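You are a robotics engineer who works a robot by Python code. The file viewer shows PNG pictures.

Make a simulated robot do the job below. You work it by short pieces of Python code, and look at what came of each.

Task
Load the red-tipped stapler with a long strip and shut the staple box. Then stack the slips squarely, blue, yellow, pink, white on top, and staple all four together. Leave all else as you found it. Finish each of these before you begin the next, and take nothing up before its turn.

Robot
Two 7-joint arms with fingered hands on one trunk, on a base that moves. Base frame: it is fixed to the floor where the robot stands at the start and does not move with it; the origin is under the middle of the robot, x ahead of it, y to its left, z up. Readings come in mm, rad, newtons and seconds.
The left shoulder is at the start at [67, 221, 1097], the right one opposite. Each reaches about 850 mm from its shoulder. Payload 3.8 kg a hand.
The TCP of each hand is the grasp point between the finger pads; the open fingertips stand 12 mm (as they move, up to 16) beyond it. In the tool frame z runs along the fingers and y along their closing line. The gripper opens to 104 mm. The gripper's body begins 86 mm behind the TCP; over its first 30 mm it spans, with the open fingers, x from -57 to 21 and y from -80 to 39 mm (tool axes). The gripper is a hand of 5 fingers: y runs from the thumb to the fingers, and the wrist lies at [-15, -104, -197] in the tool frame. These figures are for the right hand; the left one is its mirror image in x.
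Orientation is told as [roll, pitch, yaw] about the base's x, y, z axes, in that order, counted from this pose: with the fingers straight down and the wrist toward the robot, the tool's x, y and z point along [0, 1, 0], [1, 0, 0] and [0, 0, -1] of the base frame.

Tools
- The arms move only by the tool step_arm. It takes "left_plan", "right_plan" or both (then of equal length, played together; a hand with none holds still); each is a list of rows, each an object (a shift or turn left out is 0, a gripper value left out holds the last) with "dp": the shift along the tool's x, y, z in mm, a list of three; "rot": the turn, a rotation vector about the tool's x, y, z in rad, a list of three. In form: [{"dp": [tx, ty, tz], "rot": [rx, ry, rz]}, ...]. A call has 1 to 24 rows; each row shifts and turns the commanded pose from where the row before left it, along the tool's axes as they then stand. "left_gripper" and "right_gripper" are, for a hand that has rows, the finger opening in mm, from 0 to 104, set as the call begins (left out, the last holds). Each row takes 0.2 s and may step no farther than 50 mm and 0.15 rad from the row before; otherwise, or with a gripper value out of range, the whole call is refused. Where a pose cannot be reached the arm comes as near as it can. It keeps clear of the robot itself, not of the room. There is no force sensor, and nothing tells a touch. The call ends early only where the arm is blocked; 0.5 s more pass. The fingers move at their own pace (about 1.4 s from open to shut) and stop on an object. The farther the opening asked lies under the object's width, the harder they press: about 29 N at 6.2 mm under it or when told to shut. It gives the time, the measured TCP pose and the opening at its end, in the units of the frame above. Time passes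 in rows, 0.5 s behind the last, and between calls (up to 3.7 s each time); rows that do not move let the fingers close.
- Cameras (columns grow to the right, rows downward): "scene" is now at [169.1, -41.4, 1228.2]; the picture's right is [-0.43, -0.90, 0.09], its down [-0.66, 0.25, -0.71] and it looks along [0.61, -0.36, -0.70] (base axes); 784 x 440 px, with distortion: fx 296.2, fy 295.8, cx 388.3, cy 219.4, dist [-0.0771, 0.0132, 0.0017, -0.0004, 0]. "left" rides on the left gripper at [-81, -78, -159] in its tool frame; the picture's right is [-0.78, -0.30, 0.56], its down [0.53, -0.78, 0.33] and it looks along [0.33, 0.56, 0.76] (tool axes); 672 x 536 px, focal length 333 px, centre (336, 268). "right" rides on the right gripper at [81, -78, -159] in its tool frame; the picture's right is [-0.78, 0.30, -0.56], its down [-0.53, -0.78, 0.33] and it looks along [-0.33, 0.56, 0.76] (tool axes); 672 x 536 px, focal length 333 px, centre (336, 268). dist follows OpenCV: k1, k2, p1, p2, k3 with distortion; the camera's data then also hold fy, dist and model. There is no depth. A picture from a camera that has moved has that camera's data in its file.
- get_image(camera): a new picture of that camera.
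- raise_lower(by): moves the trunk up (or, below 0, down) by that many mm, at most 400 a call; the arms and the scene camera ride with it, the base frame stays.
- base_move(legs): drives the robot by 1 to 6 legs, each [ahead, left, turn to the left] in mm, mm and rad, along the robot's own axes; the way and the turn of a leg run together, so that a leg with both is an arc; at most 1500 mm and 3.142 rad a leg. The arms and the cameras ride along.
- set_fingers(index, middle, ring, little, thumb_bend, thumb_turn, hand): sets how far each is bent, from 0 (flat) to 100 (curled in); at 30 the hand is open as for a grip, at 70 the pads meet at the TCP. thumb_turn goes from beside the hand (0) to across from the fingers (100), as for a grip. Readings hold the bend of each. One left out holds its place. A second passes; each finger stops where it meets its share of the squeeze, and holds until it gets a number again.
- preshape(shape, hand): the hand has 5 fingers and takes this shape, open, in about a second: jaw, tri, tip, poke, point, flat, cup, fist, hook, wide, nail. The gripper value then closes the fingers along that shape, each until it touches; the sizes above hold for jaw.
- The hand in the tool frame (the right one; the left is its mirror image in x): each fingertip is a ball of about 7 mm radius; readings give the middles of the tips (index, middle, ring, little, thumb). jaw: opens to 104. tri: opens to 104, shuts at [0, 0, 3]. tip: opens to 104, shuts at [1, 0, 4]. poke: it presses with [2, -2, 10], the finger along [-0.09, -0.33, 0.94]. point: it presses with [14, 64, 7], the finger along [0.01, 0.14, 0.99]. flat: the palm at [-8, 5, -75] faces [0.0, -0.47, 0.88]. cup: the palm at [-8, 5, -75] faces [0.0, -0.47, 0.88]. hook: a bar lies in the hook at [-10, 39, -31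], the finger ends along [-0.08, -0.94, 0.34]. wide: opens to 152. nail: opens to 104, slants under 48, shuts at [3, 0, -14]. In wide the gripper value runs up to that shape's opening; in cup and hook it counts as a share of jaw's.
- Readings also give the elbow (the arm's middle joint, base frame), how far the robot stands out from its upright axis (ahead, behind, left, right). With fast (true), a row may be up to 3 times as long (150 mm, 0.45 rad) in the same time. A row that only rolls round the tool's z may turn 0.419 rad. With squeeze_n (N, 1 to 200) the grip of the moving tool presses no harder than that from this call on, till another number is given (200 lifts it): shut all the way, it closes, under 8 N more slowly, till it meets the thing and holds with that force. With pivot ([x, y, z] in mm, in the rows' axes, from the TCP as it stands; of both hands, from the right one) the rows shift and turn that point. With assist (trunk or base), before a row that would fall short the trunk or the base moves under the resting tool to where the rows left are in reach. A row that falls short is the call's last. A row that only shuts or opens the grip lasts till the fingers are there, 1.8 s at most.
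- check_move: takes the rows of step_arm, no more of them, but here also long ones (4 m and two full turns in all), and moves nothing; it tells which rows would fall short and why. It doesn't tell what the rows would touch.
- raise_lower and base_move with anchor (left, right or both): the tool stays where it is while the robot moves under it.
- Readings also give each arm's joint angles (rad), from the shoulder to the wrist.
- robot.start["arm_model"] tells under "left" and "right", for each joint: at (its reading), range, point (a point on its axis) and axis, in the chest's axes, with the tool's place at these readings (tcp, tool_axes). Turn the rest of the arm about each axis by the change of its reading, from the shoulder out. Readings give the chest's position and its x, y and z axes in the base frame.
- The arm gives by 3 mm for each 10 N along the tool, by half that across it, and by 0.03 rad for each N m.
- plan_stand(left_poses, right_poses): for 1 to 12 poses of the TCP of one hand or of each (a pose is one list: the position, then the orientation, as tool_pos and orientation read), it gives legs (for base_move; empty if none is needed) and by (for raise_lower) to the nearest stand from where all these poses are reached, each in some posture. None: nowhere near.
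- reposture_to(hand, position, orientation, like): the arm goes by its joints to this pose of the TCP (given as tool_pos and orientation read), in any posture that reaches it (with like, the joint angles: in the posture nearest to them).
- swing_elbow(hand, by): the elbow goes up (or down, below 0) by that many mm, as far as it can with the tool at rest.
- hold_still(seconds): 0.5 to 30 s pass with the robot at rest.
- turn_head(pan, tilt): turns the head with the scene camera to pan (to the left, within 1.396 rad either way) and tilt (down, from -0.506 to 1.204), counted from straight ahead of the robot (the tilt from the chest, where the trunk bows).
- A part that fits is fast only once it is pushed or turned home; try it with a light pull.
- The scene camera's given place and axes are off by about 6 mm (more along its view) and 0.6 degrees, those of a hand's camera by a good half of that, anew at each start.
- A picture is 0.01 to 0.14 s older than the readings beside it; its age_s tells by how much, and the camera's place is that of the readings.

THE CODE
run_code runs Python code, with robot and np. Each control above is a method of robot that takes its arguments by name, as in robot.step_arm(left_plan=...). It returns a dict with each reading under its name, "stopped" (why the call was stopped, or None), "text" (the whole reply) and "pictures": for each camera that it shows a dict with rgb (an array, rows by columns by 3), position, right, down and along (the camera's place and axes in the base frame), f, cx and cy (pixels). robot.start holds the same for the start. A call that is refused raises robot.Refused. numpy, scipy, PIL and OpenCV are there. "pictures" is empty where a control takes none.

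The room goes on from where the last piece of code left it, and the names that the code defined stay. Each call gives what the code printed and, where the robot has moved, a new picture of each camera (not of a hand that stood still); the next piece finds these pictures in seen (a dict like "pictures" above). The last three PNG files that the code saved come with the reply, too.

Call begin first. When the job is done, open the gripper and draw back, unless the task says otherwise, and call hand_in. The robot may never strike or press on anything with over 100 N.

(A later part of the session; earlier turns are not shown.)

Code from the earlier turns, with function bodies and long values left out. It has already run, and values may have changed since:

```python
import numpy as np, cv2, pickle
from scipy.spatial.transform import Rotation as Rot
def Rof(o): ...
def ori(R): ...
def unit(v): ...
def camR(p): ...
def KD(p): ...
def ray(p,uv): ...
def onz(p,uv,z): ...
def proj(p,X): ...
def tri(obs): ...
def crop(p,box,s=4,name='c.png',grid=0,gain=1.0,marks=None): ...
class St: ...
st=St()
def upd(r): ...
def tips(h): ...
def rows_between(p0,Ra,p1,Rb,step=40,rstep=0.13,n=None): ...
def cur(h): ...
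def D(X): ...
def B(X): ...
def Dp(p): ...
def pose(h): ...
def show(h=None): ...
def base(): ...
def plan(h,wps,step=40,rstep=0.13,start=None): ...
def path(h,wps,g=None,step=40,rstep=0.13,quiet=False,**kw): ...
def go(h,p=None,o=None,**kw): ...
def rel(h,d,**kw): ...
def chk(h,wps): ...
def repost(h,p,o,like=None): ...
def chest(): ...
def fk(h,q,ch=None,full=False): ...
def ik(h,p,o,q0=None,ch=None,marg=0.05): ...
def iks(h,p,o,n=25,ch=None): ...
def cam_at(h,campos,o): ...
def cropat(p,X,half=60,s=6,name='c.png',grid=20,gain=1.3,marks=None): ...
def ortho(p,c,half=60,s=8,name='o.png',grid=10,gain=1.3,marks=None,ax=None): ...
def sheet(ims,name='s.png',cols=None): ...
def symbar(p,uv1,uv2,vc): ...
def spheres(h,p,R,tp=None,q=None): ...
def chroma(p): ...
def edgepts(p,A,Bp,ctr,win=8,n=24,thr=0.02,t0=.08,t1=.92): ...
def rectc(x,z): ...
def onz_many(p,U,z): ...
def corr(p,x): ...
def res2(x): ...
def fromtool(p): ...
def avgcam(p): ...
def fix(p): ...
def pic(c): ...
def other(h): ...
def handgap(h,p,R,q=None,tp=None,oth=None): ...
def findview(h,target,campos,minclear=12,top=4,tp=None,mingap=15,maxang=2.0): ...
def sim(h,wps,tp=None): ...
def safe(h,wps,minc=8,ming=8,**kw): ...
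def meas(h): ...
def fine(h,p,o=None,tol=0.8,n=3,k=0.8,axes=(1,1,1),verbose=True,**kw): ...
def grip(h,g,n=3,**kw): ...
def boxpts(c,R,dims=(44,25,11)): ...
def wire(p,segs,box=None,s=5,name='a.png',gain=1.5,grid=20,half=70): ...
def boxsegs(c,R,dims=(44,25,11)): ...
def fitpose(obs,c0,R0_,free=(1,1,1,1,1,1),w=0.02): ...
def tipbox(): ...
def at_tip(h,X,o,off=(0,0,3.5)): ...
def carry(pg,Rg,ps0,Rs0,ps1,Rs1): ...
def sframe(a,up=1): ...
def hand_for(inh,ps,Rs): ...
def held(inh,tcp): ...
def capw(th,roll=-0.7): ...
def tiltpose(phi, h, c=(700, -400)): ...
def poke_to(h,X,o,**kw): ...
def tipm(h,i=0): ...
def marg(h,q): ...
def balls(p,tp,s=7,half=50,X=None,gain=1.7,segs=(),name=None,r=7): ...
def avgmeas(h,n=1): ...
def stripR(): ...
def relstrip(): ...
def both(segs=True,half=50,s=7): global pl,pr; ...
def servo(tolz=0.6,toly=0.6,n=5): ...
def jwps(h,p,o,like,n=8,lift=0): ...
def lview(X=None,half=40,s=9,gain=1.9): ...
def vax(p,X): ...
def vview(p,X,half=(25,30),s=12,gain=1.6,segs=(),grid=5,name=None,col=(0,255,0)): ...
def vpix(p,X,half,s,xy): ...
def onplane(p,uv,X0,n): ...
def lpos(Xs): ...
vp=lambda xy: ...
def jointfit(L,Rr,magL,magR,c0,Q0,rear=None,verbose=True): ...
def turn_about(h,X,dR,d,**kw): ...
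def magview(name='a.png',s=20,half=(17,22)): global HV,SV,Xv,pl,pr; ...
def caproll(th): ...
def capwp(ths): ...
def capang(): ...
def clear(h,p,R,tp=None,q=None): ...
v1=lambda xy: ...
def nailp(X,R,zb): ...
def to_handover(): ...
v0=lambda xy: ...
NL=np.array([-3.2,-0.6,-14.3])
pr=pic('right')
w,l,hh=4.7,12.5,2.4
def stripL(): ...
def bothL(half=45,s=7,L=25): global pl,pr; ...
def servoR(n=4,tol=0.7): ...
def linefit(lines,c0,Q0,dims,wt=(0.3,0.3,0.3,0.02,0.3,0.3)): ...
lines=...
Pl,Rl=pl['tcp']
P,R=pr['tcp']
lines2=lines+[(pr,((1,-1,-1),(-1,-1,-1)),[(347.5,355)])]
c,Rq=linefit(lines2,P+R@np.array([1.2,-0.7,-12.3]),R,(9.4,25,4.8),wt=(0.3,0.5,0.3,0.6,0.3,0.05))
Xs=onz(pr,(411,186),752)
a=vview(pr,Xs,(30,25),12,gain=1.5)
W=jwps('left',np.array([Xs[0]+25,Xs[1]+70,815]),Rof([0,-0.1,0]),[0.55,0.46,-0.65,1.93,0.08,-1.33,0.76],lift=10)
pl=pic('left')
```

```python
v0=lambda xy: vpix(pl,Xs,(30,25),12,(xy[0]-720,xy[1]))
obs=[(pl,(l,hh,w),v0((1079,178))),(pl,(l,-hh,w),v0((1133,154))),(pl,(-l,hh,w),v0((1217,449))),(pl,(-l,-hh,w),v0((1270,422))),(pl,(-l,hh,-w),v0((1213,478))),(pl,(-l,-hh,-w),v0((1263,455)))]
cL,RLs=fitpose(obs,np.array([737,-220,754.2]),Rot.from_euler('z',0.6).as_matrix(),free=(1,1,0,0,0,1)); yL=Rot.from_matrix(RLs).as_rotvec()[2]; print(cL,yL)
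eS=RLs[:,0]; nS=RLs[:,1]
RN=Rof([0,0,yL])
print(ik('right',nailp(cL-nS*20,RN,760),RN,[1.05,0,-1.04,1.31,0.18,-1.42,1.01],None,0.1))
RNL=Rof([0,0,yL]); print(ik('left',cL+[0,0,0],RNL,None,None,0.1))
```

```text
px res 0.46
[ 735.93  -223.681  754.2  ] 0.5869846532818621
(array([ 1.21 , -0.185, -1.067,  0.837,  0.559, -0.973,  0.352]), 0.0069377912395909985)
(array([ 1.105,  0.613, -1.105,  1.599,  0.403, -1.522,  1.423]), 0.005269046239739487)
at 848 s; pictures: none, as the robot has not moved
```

```python
grip('left',6,2)
Rg=Rot.from_euler('z',yL).as_matrix()@Rof([0.012,-0.03,0])
def lp(X,zb): return np.array([X[0],X[1],zb])-Rg@NL
X0=cL-nS*14
ok=safe('left',[(lp(X0,810),Rg),(lp(X0,772),Rg)],minc=8,ming=20,step=25)
fine('left',lp(X0,760.3),Rg,tol=0.7,n=2,step=6)
p1,a=lview(cL,40,8)
p=cur('left')[0]
path('left',[(p+nS*3.5,None),(p+nS*14.5+[0,0,4.5],None),(p+nS*16.5+[0,0,5],None)],step=1.5)
p2,b=lview(cL,40,8)
rel('left',-nS*6+[0,0,25],step=8)
pl=pic('left'); c_=cropat(pl,cL+nS*5,40,8,None,20,1.9)
sheet([a,b,c_],'a.png',2)
```

```text
left gap 7.6 idx [-3.9, 10.6, -13.9] thumb [-3.1, -10.8, -14.9] pos [ 761.6 -145.4  814.3]
left at [ 742.7 -230.8  759.6] err [0.  1.1 1.8] [-0.005  0.004 -0.   ] gap 7.6
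left fine [ 742.  -232.   745.4] err [-0.7 -0.1 -0.7] [-0.006  0.003 -0.001] it 2 cmd [ 743.1 -232.2  744.1]
left at [ 734.  -218.3  749.1] err [0.  0.2 0. ] [-0.005  0.004 -0.001] gap 7.6
left at [ 736.7 -223.2  773.4] err [-0.6  0.3 -0.7] [-0.004  0.001 -0.001] gap 7.6
at 857 s; pictures: scene, left, a.png
```

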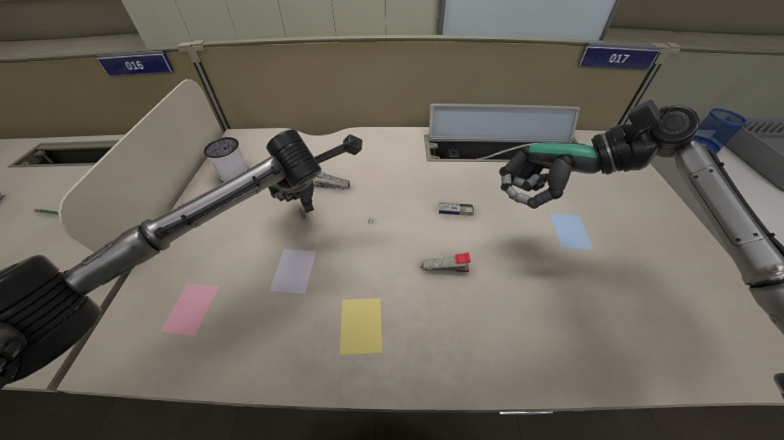

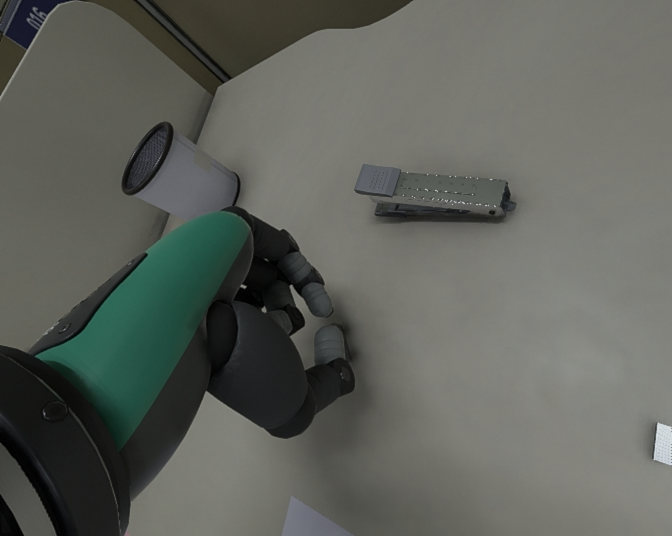

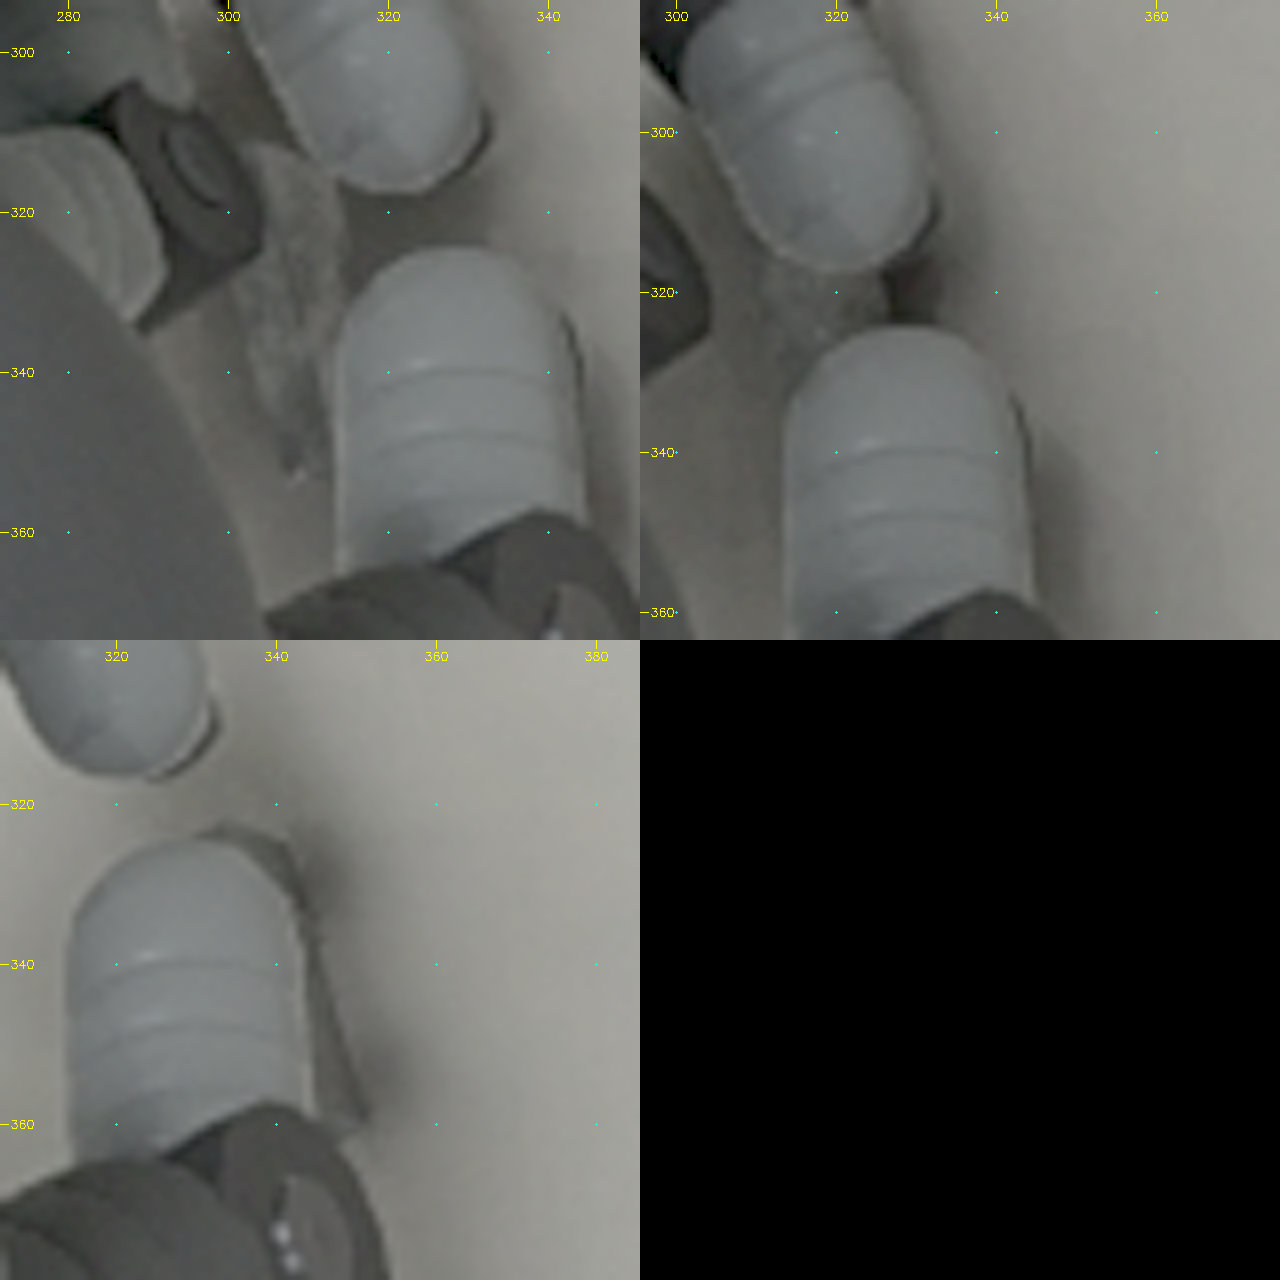

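```python
rel('left',nS*45+eS*10+[0,0,10])
pl=pic('left'); Xs=cL+nS*8; Xs[2]=752
vview(pl,Xs,(30,25),14,gain=1.9,name='a.png');
```

```text
left at [ 719.2 -179.6  785. ] err [-1.6  0.8  0.9] [-0.008  0.001 -0.   ] gap 7.6
at 858 s; pictures: scene, left, a.png
```

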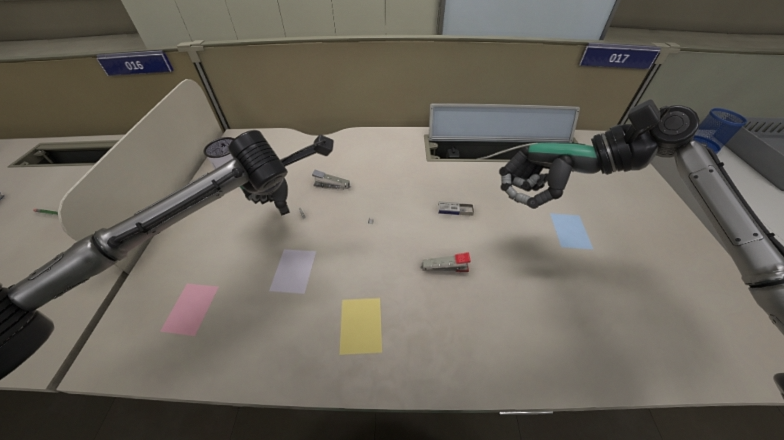

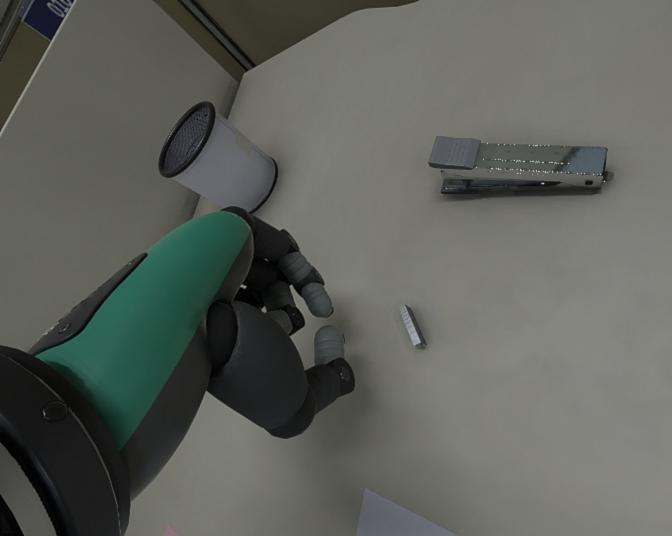

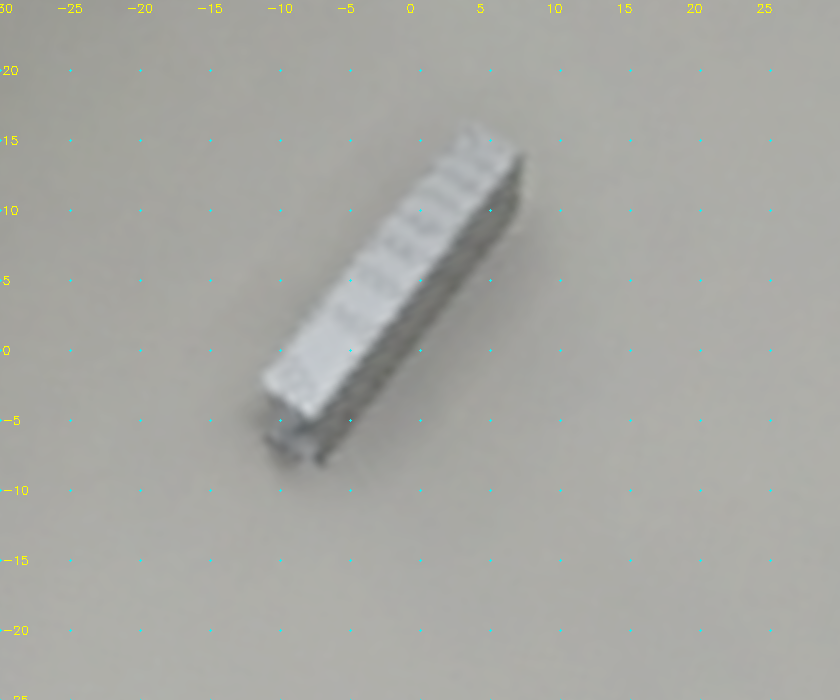

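```python
v0=lambda xy: vpix(pl,Xs,(30,25),14,xy)
obs=[(pl,(l,hh,w),v0((474,120))),(pl,(l,-hh,w),v0((524,153))),(pl,(-l,hh,w),v0((260,379))),(pl,(-l,-hh,w),v0((313,420))),(pl,(-l,-hh,-w),v0((322,467))),(pl,(l,-hh,-w),v0((519,208)))]
cL,RLs=fitpose(obs,np.array([730,-214,754.2]),Rot.from_euler('z',0.6).as_matrix(),free=(1,1,0,0,0,1)); yL=Rot.from_matrix(RLs).as_rotvec()[2]; print(cL,yL)
eS=RLs[:,0]; nS=RLs[:,1]
rel('left',[0,0,25],quiet=True)
upd(robot.preshape(shape='poke',hand='left')); upd(robot.hold_still(seconds=1.0)); print(st.r['left_fingertips'])
Rg=Rot.from_euler('z',0.2).as_matrix()@Rof([-0.15,-0.4,0])
tipL=np.array(st.r['left_fingertips'][0])
def lp(X,zb): return np.array([X[0],X[1],zb])-Rg@tipL
X0=cL+nS*1.2
ok=safe('left',[(lp(X0,800),Rg),(lp(X0,774),Rg)],minc=8,ming=20,step=20)
print(st.r['left_fingertips'][0])
for cp in (cL-eS*150+[0,0,50],cL-eS*190+[0,0,70],cL-eS*230+[0,0,80]):
    print(cp)
    for v in findview('right',cL,cp,minclear=20,maxang=2.4,mingap=20,top=2): print('  ',v)
```

```text
px res 0.6
[ 731.299 -213.12   754.2  ] 0.5326076866059365
[[-2.0, 0.0, 2.4], [9.0, -4.1, -46.6], [25.4, -6.5, -55.6], [37.2, -8.9, -62.0], [-6.0, -3.0, -41.5]]
left at [ 727.1 -208.9  776.5] err [-2.3  1.   0.6] [-0.009  0.    -0.001] gap 0.2
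[-1.4, 0.5, 2.8]
[ 602.076 -289.288  804.2  ]
   (2.65, array([ 796.5, -281.3,  811.2]), array([-0.6  , -0.892,  0.977]), (112, 270), 22, 27, array([ 0.54, -0.22, -0.47,  1.25, -0.31, -0.03, -0.09]))
[ 567.617 -309.599  824.2  ]
   (2.61, array([ 761.7, -313.5,  808.1]), array([-0.301, -0.915,  0.677]), (112, 270), 23, 24, array([ 0.38, -0.17, -0.46,  1.49, -0.37, -0.15,  0.11]))
   (2.72, array([ 753.1, -361.7,  795.7]), array([-0.518, -0.67 ,  0.611]), (92, 120), 32, 24, array([ 0.51,  0.05, -0.74,  1.61, -0.74, -0.7 ,  0.57]))
[ 533.157 -329.91   834.2  ]
   (2.03, array([ 719.4, -286.1,  797.9]), array([-0.19 , -0.838,  0.841]), (222, 300), 24, 20, array([ 0.48,  0.08, -0.67,  1.58,  0.22, -0.26, -0.12]))
   (2.32, array([ 722.1, -358.1,  796.5]), array([-0.604, -0.494,  0.816]), (192, 130), 34, 24, array([ 0.61,  0.21, -0.88,  1.75, -0.4 , -0.84,  0.31]))
at 864 s; pictures: scene, left
```

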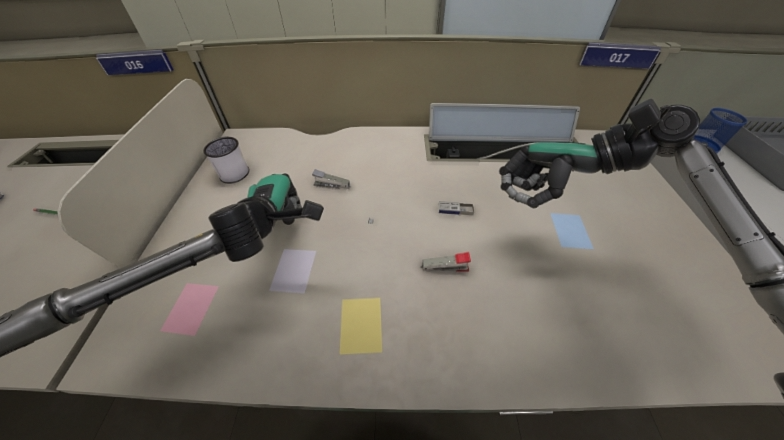

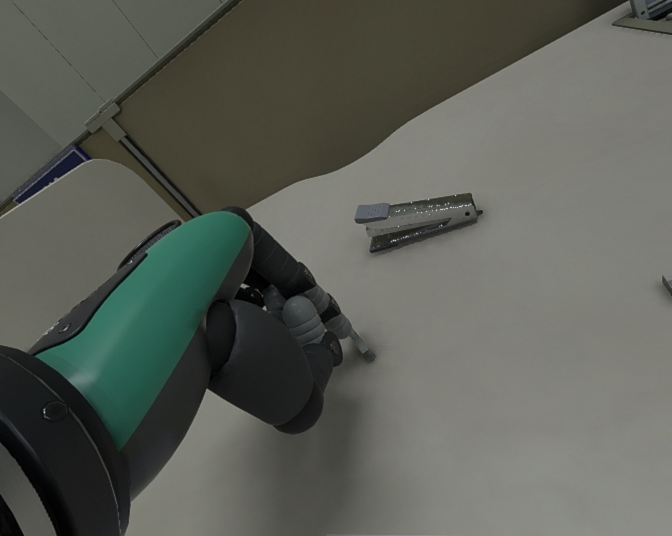

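```python
tipL=np.array([-1.7,0.3,2.6])
fine('left',lp(X0,768),Rg,tol=0.6,n=3,step=4)
def tipview(name=None):
    global pl
    pl=pic('left'); P,R=pl['tcp']; t=P+R@tipL
    d=unit(t-pl['position']); a=unit(np.cross(d,[0,0,1.])); b=np.cross(d,a)
    circ=[t+7*(a*np.cos(k)+b*np.sin(k)) for k in np.linspace(0,6.283,40)]
    print('ball rel',((t-cL)@RLs).round(1),'z',t[2].round(1),'cam',((pl['position']-cL)@RLs).round(0))
    return vview(pl,cL+[0,0,5],(20,20),16,gain=1.9,segs=[circ]+boxsegs(cL,RLs,(25,4.8,9.4)),name=name),vview(pl,cL+[0,0,5],(20,20),16,gain=1.9)
sheet(tipview(),'a.png')
```

```text
left fine [ 729.2 -209.9  769.8] err [ 0.   0.4 -0.2] [-0.008  0.001  0.001] it 2 cmd [ 730.4 -210.7  769. ]
ball rel [ 0.2  1.5 13.6] z 767.8 cam [-150.   -4.  143.]
at 867 s; pictures: scene, left, a.png
```

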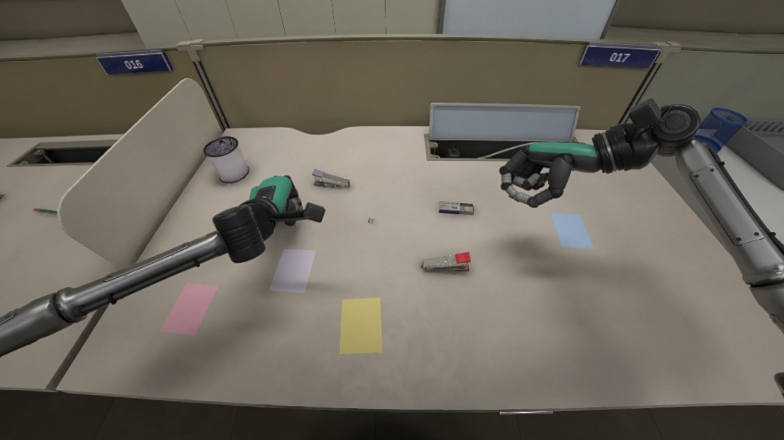

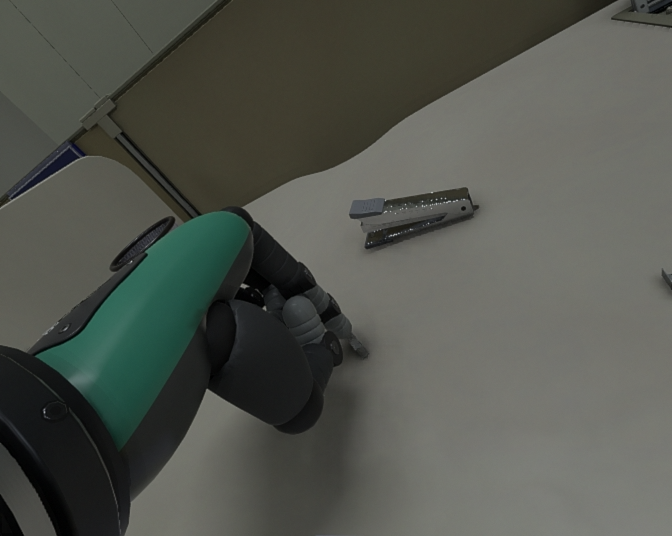

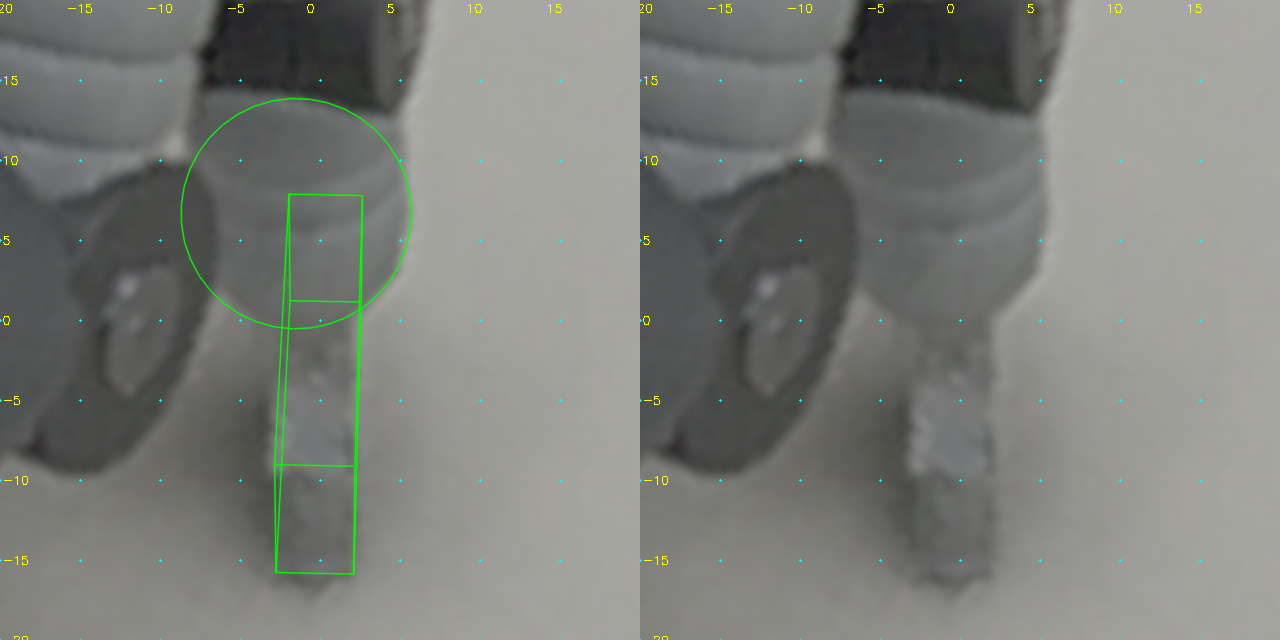

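```python
for it in range(5):
    P,R=meas('left'); z=(P+R@tipL)[2]; print(z.round(1))
    if z<765.7: break
    rel('left',[0,0,-min(1.2,max(0.6,z-765.2))],quiet=True)
a=tipview()[1]
p=cur('left')[0]
path('left',[(p+nS*4+[0,0,0.3],None)],step=1)
b=tipview()[1]
sheet([a,b],'a.png')
```

```text
767.8
766.6
764.6
ball rel [ 0.2  1.  10.4] z 764.6 cam [-150.   -4.  139.]
left at [ 727.2 -206.1  768.1] err [-1.1  1.2  1.2] [-0.008 -0.002 -0.002] gap 0.2
ball rel [ 0.1  5.7 11.6] z 765.8 cam [-150.    0.  140.]
at 870 s; pictures: scene, left, a.png
```

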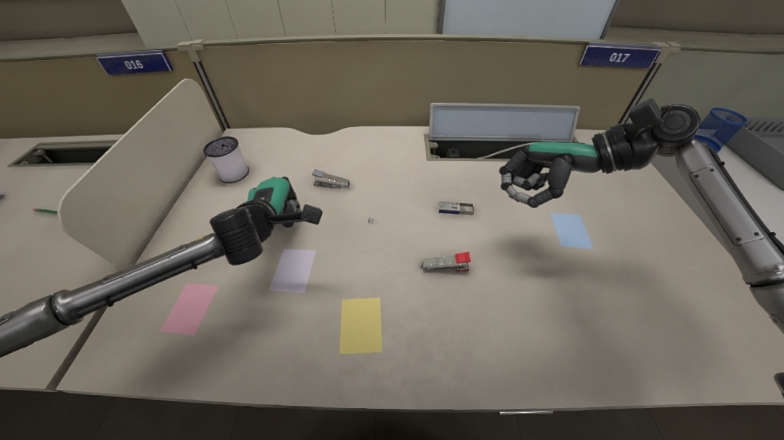

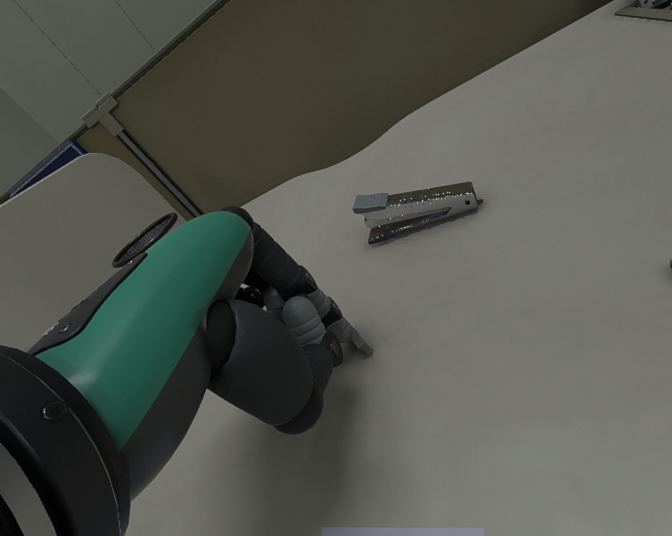

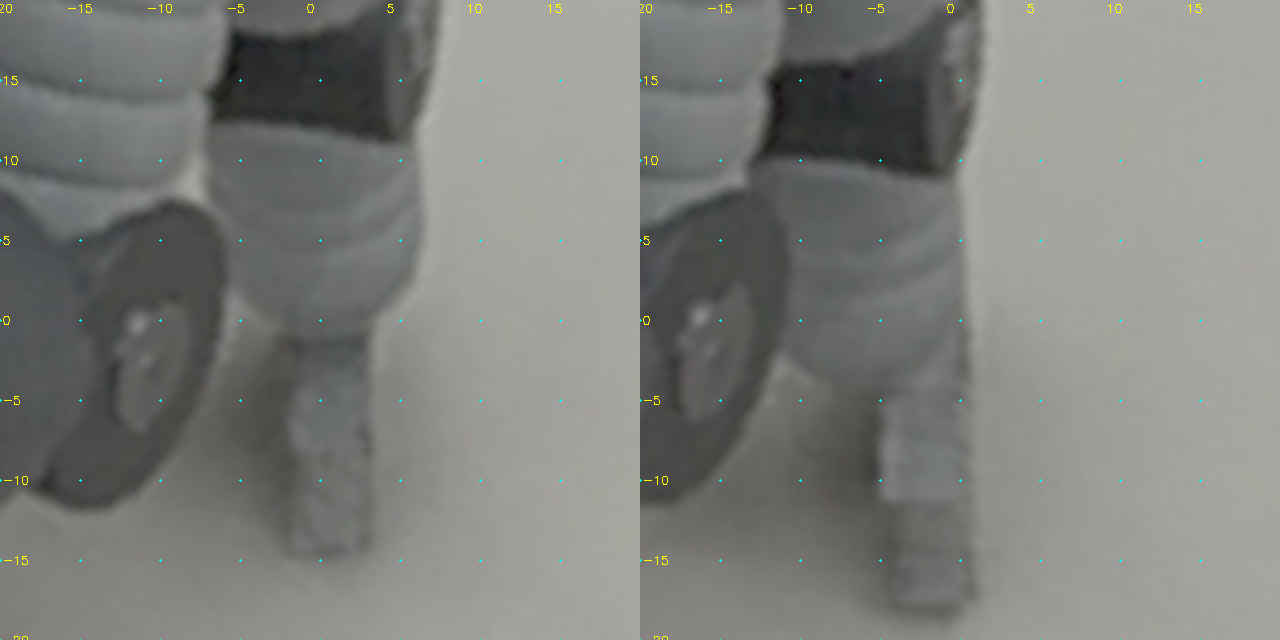

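```python
print(st.r['left_fingertips'][0])
rel('left',[0,0,4],quiet=True)
upd(robot.hold_still(seconds=0.5))
tipL=np.array(st.r['left_fingertips'][0]); print(tipL)
cL=cL+nS*1.5-eS*3.5
fine('left',lp(cL+nS*1.8+eS*3,768),Rg,tol=0.6,n=3,step=4)
sheet(tipview(),'a.png')
```

```text
[-3.3, -1.6, 2.0]
[-3.1 -1.5  2.1]
left fine [ 729.7 -207.4  770.2] err [ 0.5 -0.4  0.1] [-0.008  0.    -0.   ] it 3 cmd [ 730.9 -208.5  770. ]
ball rel [ 3.2  1.2 14. ] z 768.2 cam [-145.   -3.  143.]
at 873 s; pictures: scene, a.png
```

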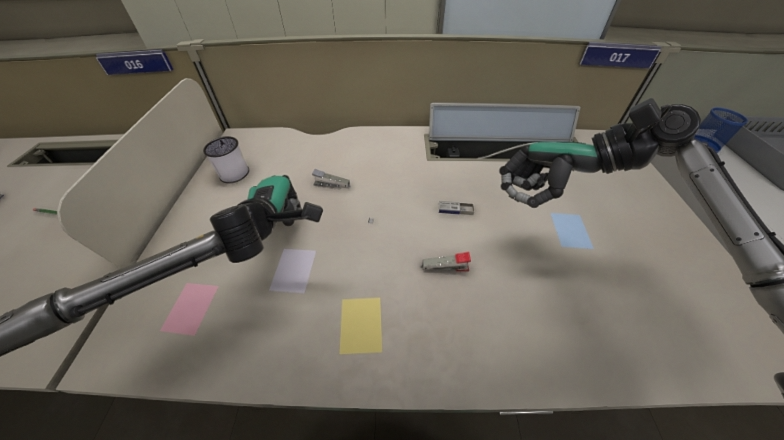

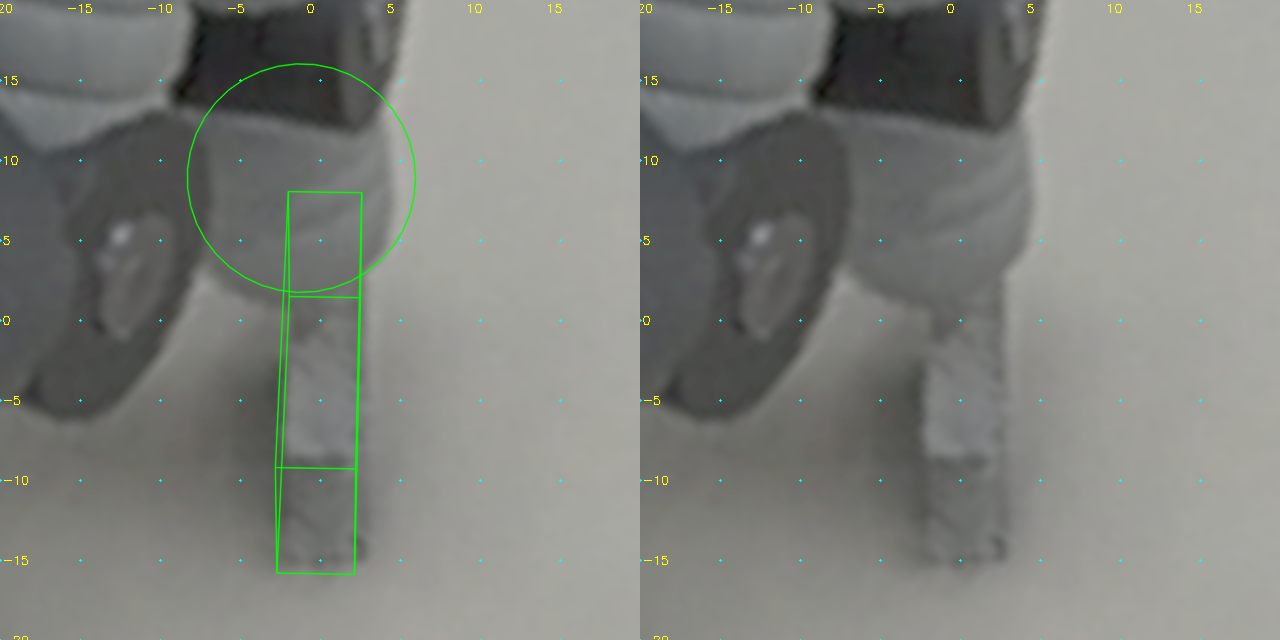

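```python
p=cur('left')[0]
path('left',[(p-nS*0.9+[0,0,-4.3],None)],step=1.2)
a=tipview()[1]; print(st.r['left_fingertips'][0])
p=cur('left')[0]
path('left',[(p+nS*4.5+[0,0,-0.6],None)],step=1)
b=tipview()[1]; print(st.r['left_fingertips'][0])
sheet([a,b],'a.png')
```

```text
left at [ 729.4 -208.6  767.4] err [-1.9  0.7  1.7] [-0.007 -0.001 -0.   ] gap 0.2
ball rel [ 2.6  0.2 11.3] z 765.5 cam [-146.   -4.  140.]
[-2.1, 0.6, 3.1]
left at [ 728.8 -205.6  767.4] err [-0.2 -0.2  2.3] [-0.01  -0.001 -0.   ] gap 0.2
ball rel [ 3.9  3.1 10.6] z 764.8 cam [-144.   -1.  139.]
[-2.3, 2.0, 2.4]
at 875 s; pictures: scene, left, a.png
```

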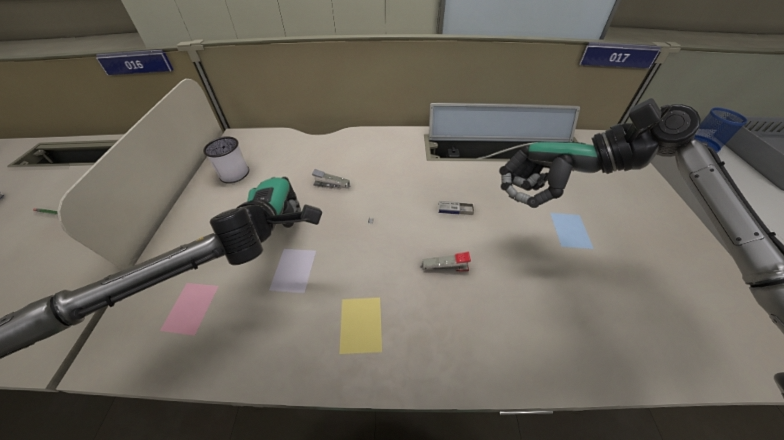

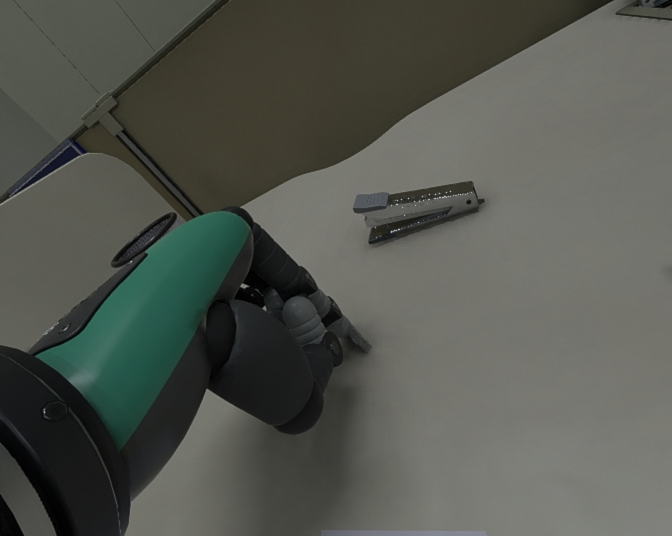

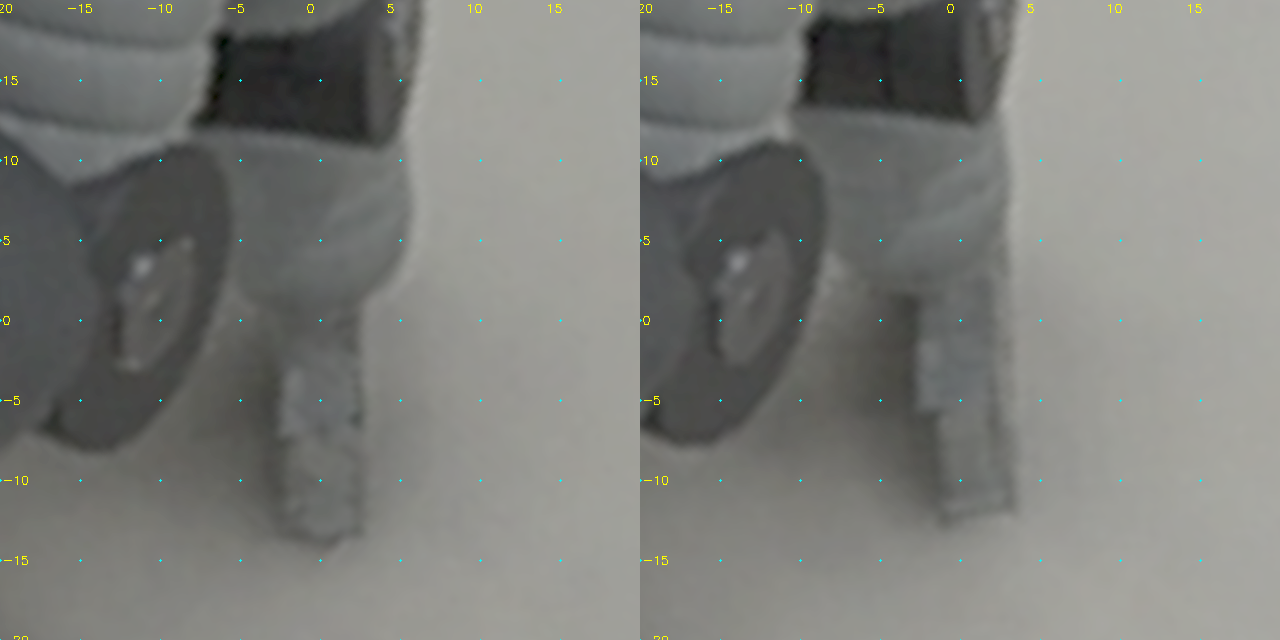

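```python
p=cur('left')[0]
path('left',[(p+nS*4+[0,0,-1.3],None)],step=1)
a=tipview()[1]; print(st.r['left_fingertips'][0])
p=cur('left')[0]
path('left',[(p+nS*4+[0,0,-1.0],None)],step=1)
b=tipview()[1]; print(st.r['left_fingertips'][0])
sheet([a,b],'a.png')
```

```text
left at [ 726.5 -201.1  767.1] err [-0.5  0.9  3.3] [-0.008 -0.007  0.   ] gap 0.2
ball rel [ 3.3  8.  10.4] z 764.6 cam [-145.    4.  139.]
[-2.3, 0.7, 3.1]
left at [ 724.9 -197.4  762.5] err [-0.1  1.1 -0.3] [-0.009  0.001 -0.   ] gap 0.2
ball rel [ 3.6 11.5  6. ] z 760.2 cam [-144.    7.  135.]
[-1.4, 0.3, 2.8]
at 878 s; pictures: scene, left, a.png
```

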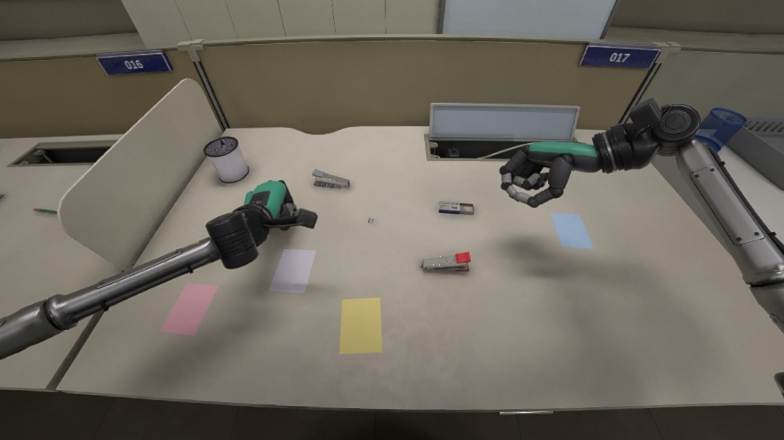

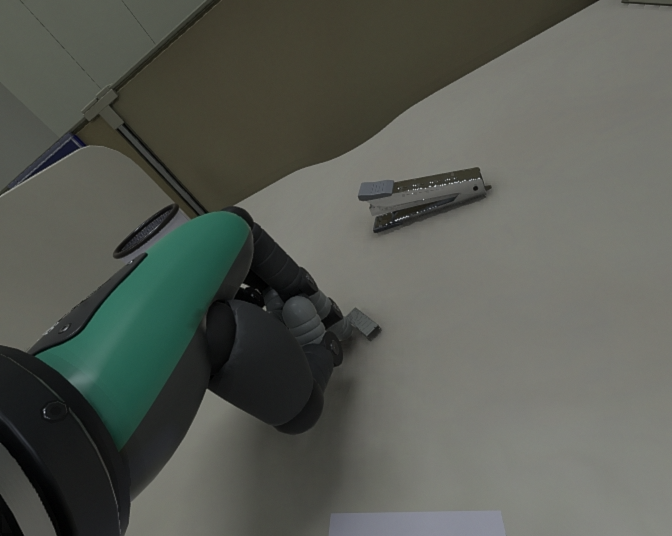

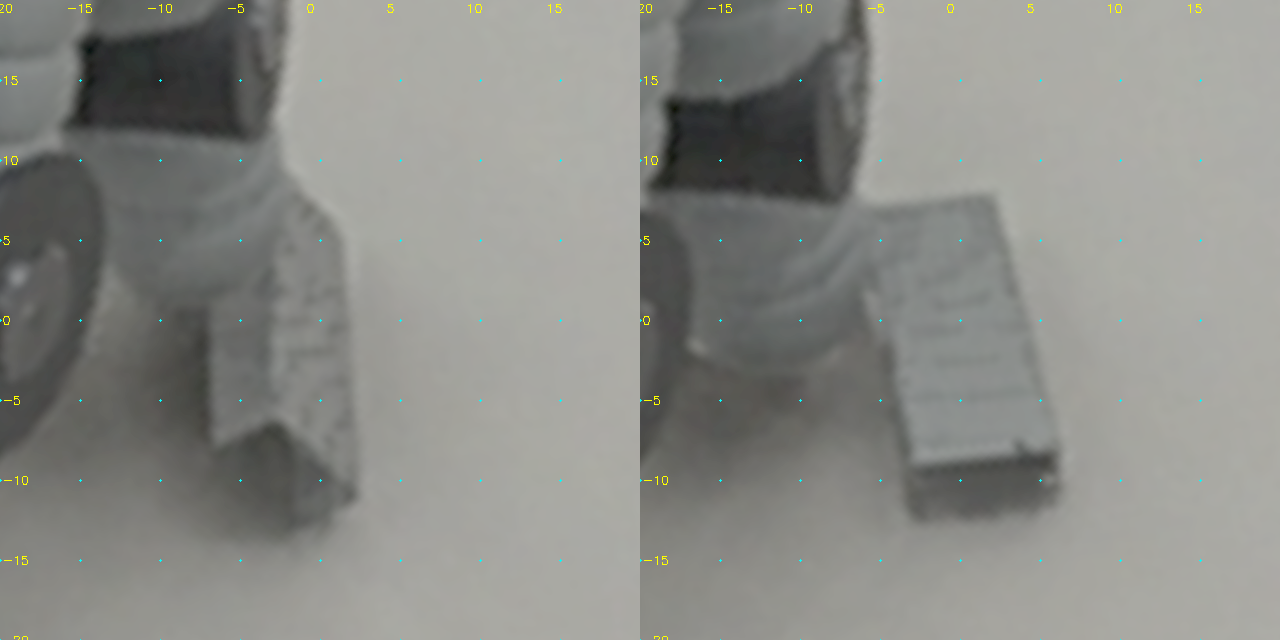

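```python
rel('left',nS*3+[0,0,40],step=10,quiet=True)
upd(robot.preshape(shape='nail',hand='left')); grip('left',15,2)
TB=np.array([742,-566,756.])
for cp in ((732,-690,850),(730,-720,870)):
    V=findview('right',TB,cp,minclear=25,maxang=2.2,mingap=15,top=4)
    for v in V: print(v)
print(iks('left',np.array([748,-563,760.]),Rof([0,-0.03,-0.09]))[:2])
```

```text
left gap 14.8 idx [-2.8, 15.1, -14.1] thumb [-2.2, -14.9, -14.3] pos [ 723.8 -194.6  802. ]
(2.68, array([ 846.5, -537.7,  810. ]), array([-0.853, -0.044,  2.065]), (192, 130), 56, 277, array([ 1.17,  0.31, -0.47,  0.73,  1.57, -1.3 , -2.41]))
(2.71, array([ 832.5, -525.1,  825.1]), array([-0.982,  0.051,  2.185]), (192, 130), 68, 257, array([ 1.09,  0.35, -0.45,  0.9 ,  1.59, -1.31, -2.53]))
(2.72, array([ 845.7, -532. ,  846.8]), array([-0.989, -0.208,  2.092]), (92, 120), 68, 277, array([ 1.15,  0.3 , -0.35,  0.73,  1.7 , -1.34, -2.47]))
(2.73, array([ 856.4, -551.5,  792.8]), array([-0.714, -0.122,  1.932]), (192, 130), 41, 298, array([ 1.28,  0.26, -0.48,  0.5 ,  1.55, -1.29, -2.33]))
(2.56, array([ 857.4, -599.2,  785.6]), array([-0.728,  0.291,  2.004]), (332, 100), 32, 317, array([ 1.19,  0.41, -0.64,  0.84,  1.35, -1.22, -2.29]))
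(2.65, array([ 844. , -566.8,  831.9]), array([-0.861, -0.053,  2.069]), (192, 130), 78, 297, array([ 1.18,  0.37, -0.44,  0.76,  1.59, -1.36, -2.4 ]))
(2.68, array([ 830. , -554.4,  847.2]), array([-0.99 ,  0.043,  2.188]), (192, 130), 88, 278, array([ 1.1 ,  0.4 , -0.41,  0.93,  1.61, -1.38, -2.52]))
(2.69, array([ 854. , -580.4,  814.6]), array([-0.72 , -0.131,  1.937]), (192, 130), 63, 317, array([ 1.28,  0.32, -0.45,  0.54,  1.56, -1.35, -2.31]))
[(np.float64(0.2), array([ 1.24, -0.2 , -1.19,  0.92,  0.31, -1.2 ,  1.01]), array([ 444., -273.,  963.])), (np.float64(0.16), array([ 1.16, -0.24, -1.04,  0.92,  0.17, -1.22,  0.93]), array([ 432., -283.,  948.]))]
at 884 s; pictures: scene, left
```

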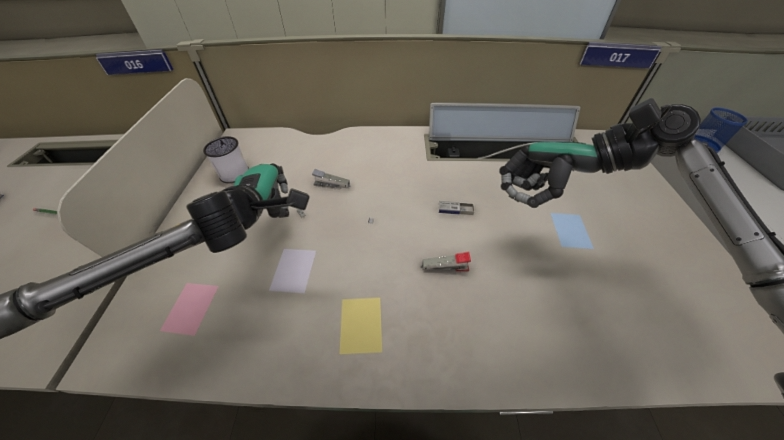

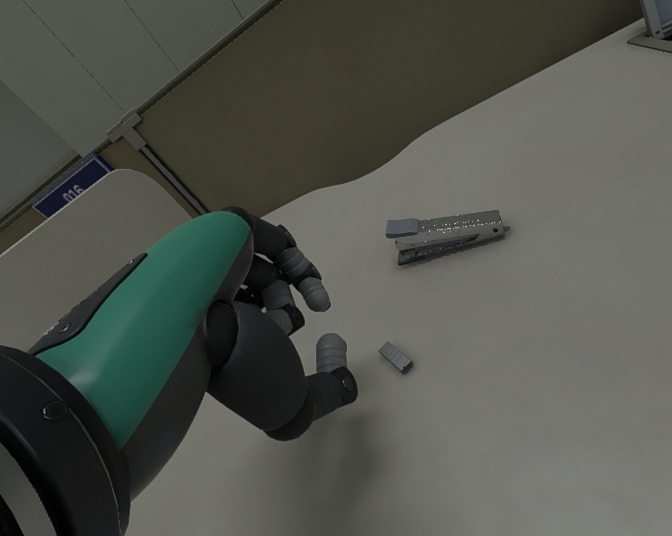

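```python
pStrip=pic('left'); Xs=np.array([729,-216,754.4])
a=ortho(pStrip,Xs,(22,22),14,None,5,1.9)
ok=safe('right',[((700,-760,880),None)],minc=20,ming=15)
oT=[0,-0.03,-0.09]
ok=safe('left',[((720,-350,830),Rof(oT)),((748,-540,800),None)],minc=20,ming=15)
pl=pic('left'); b=ortho(pl,(742,-560,760),(28,22),14,None,5,1.9)
sheet([a,b],'a.png')
go('left',[748,-563,790],oT)
V=findview('right',TB,(730,-720,860),minclear=25,maxang=2.2,mingap=25,top=4)
for v in V: print(v)
```

```text
right at [ 700.1 -760.3  878. ] err [ 0.1 -0.3 -2. ] [-0.    -0.001  0.002] gap 0.0
left at [ 744.7 -538.9  803.5] err [-3.3  1.1  3.5] [-0.009 -0.    -0.   ] gap 14.8
left at [ 746.2 -562.9  792.8] err [-1.8  0.1  2.8] [-0.01  -0.003  0.001] gap 14.8
at 889 s; pictures: scene, right, left, a.png
```

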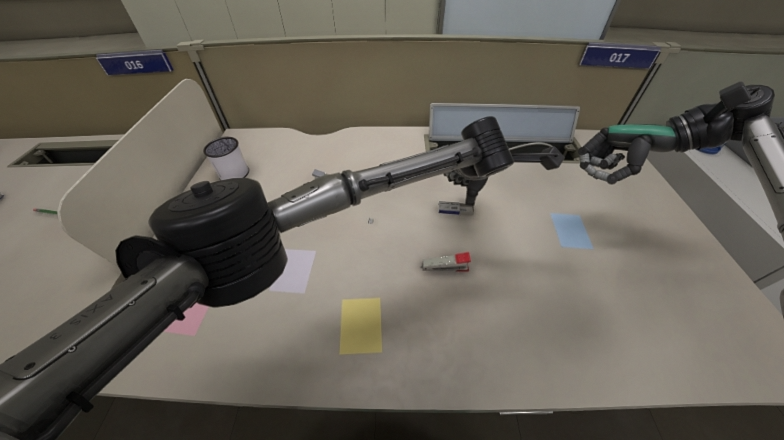

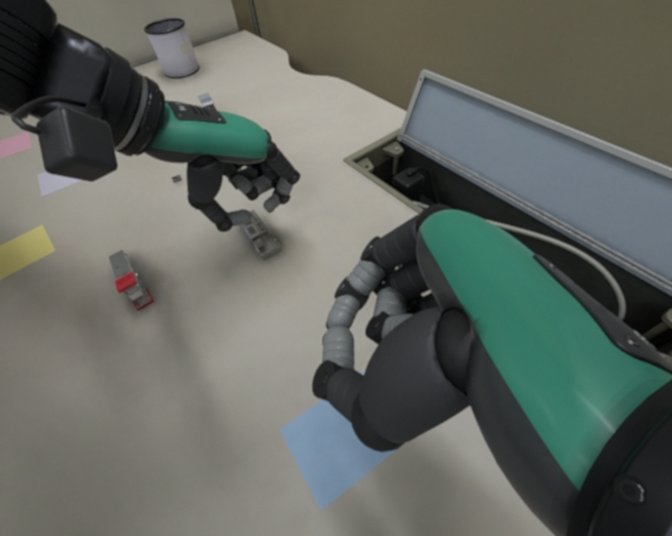

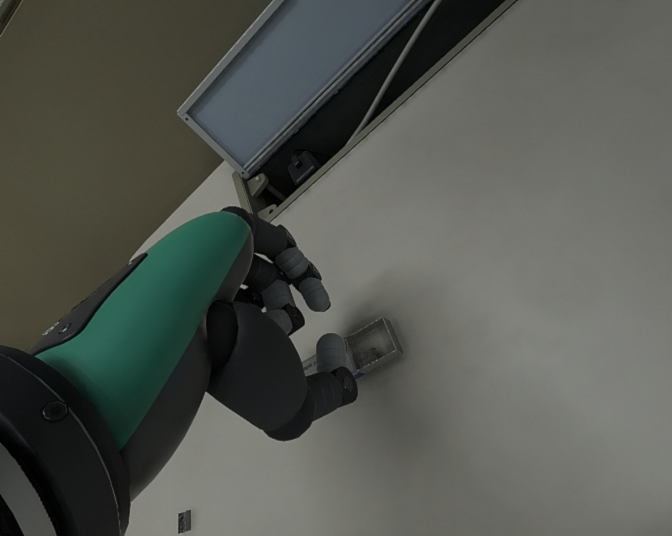

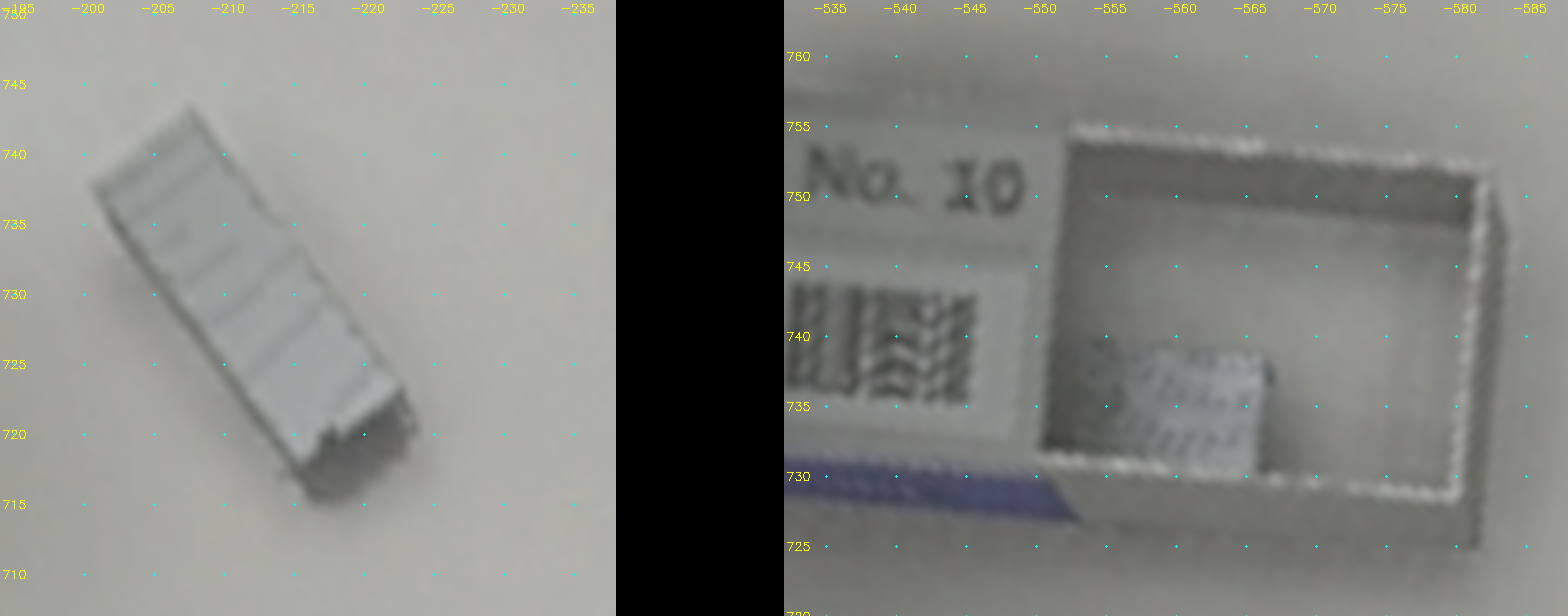

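```python
cL=np.array([730.6,-211.7,752.]); yL=0.645
Rg=Rot.from_euler('z',yL-np.pi/2).as_matrix()@Rof([0.012,-0.03,0])
pg=np.array([cL[0],cL[1],757.3])-Rg@NL
ok=safe('left',[((745,-500,830),None),((730,-300,830),Rof([0,-0.03,-0.6])),(pg+[0,0,50],Rg),(pg+[0,0,12],Rg)],minc=5,ming=20,step=30)
fine('left',pg+[0,0,3.5],Rg,tol=0.7,n=2,step=6)
rel('left',[0,0,-4.8],step=2)
p2,a=lview(); P,R=p2['tcp']; ft=p2['ft']['left']; print(P,(P+R@ft[0]).round(1),(P+R@ft[4]).round(1))
sheet([a],'a.png')
```

```text
left at [ 732.3 -209.7  754.9] err [-1.6  0.8 -0.2] [-0.012  0.002 -0.002] gap 14.8
left fine [ 735.3 -210.8  746.8] err [ 1.4 -0.3  0.2] [-0.011  0.002 -0.001] it 2 cmd [ 736.2 -210.8  746.3]
left at [ 735.6 -210.3  742.5] err [-0.7  0.4  1. ] [-0.012  0.002 -0.002] gap 14.9
[ 735.383 -211.135  742.487] [ 741.8 -224.5  757.2] [ 724.3 -200.1  756.2]
at 895 s; pictures: scene, left, a.png
```

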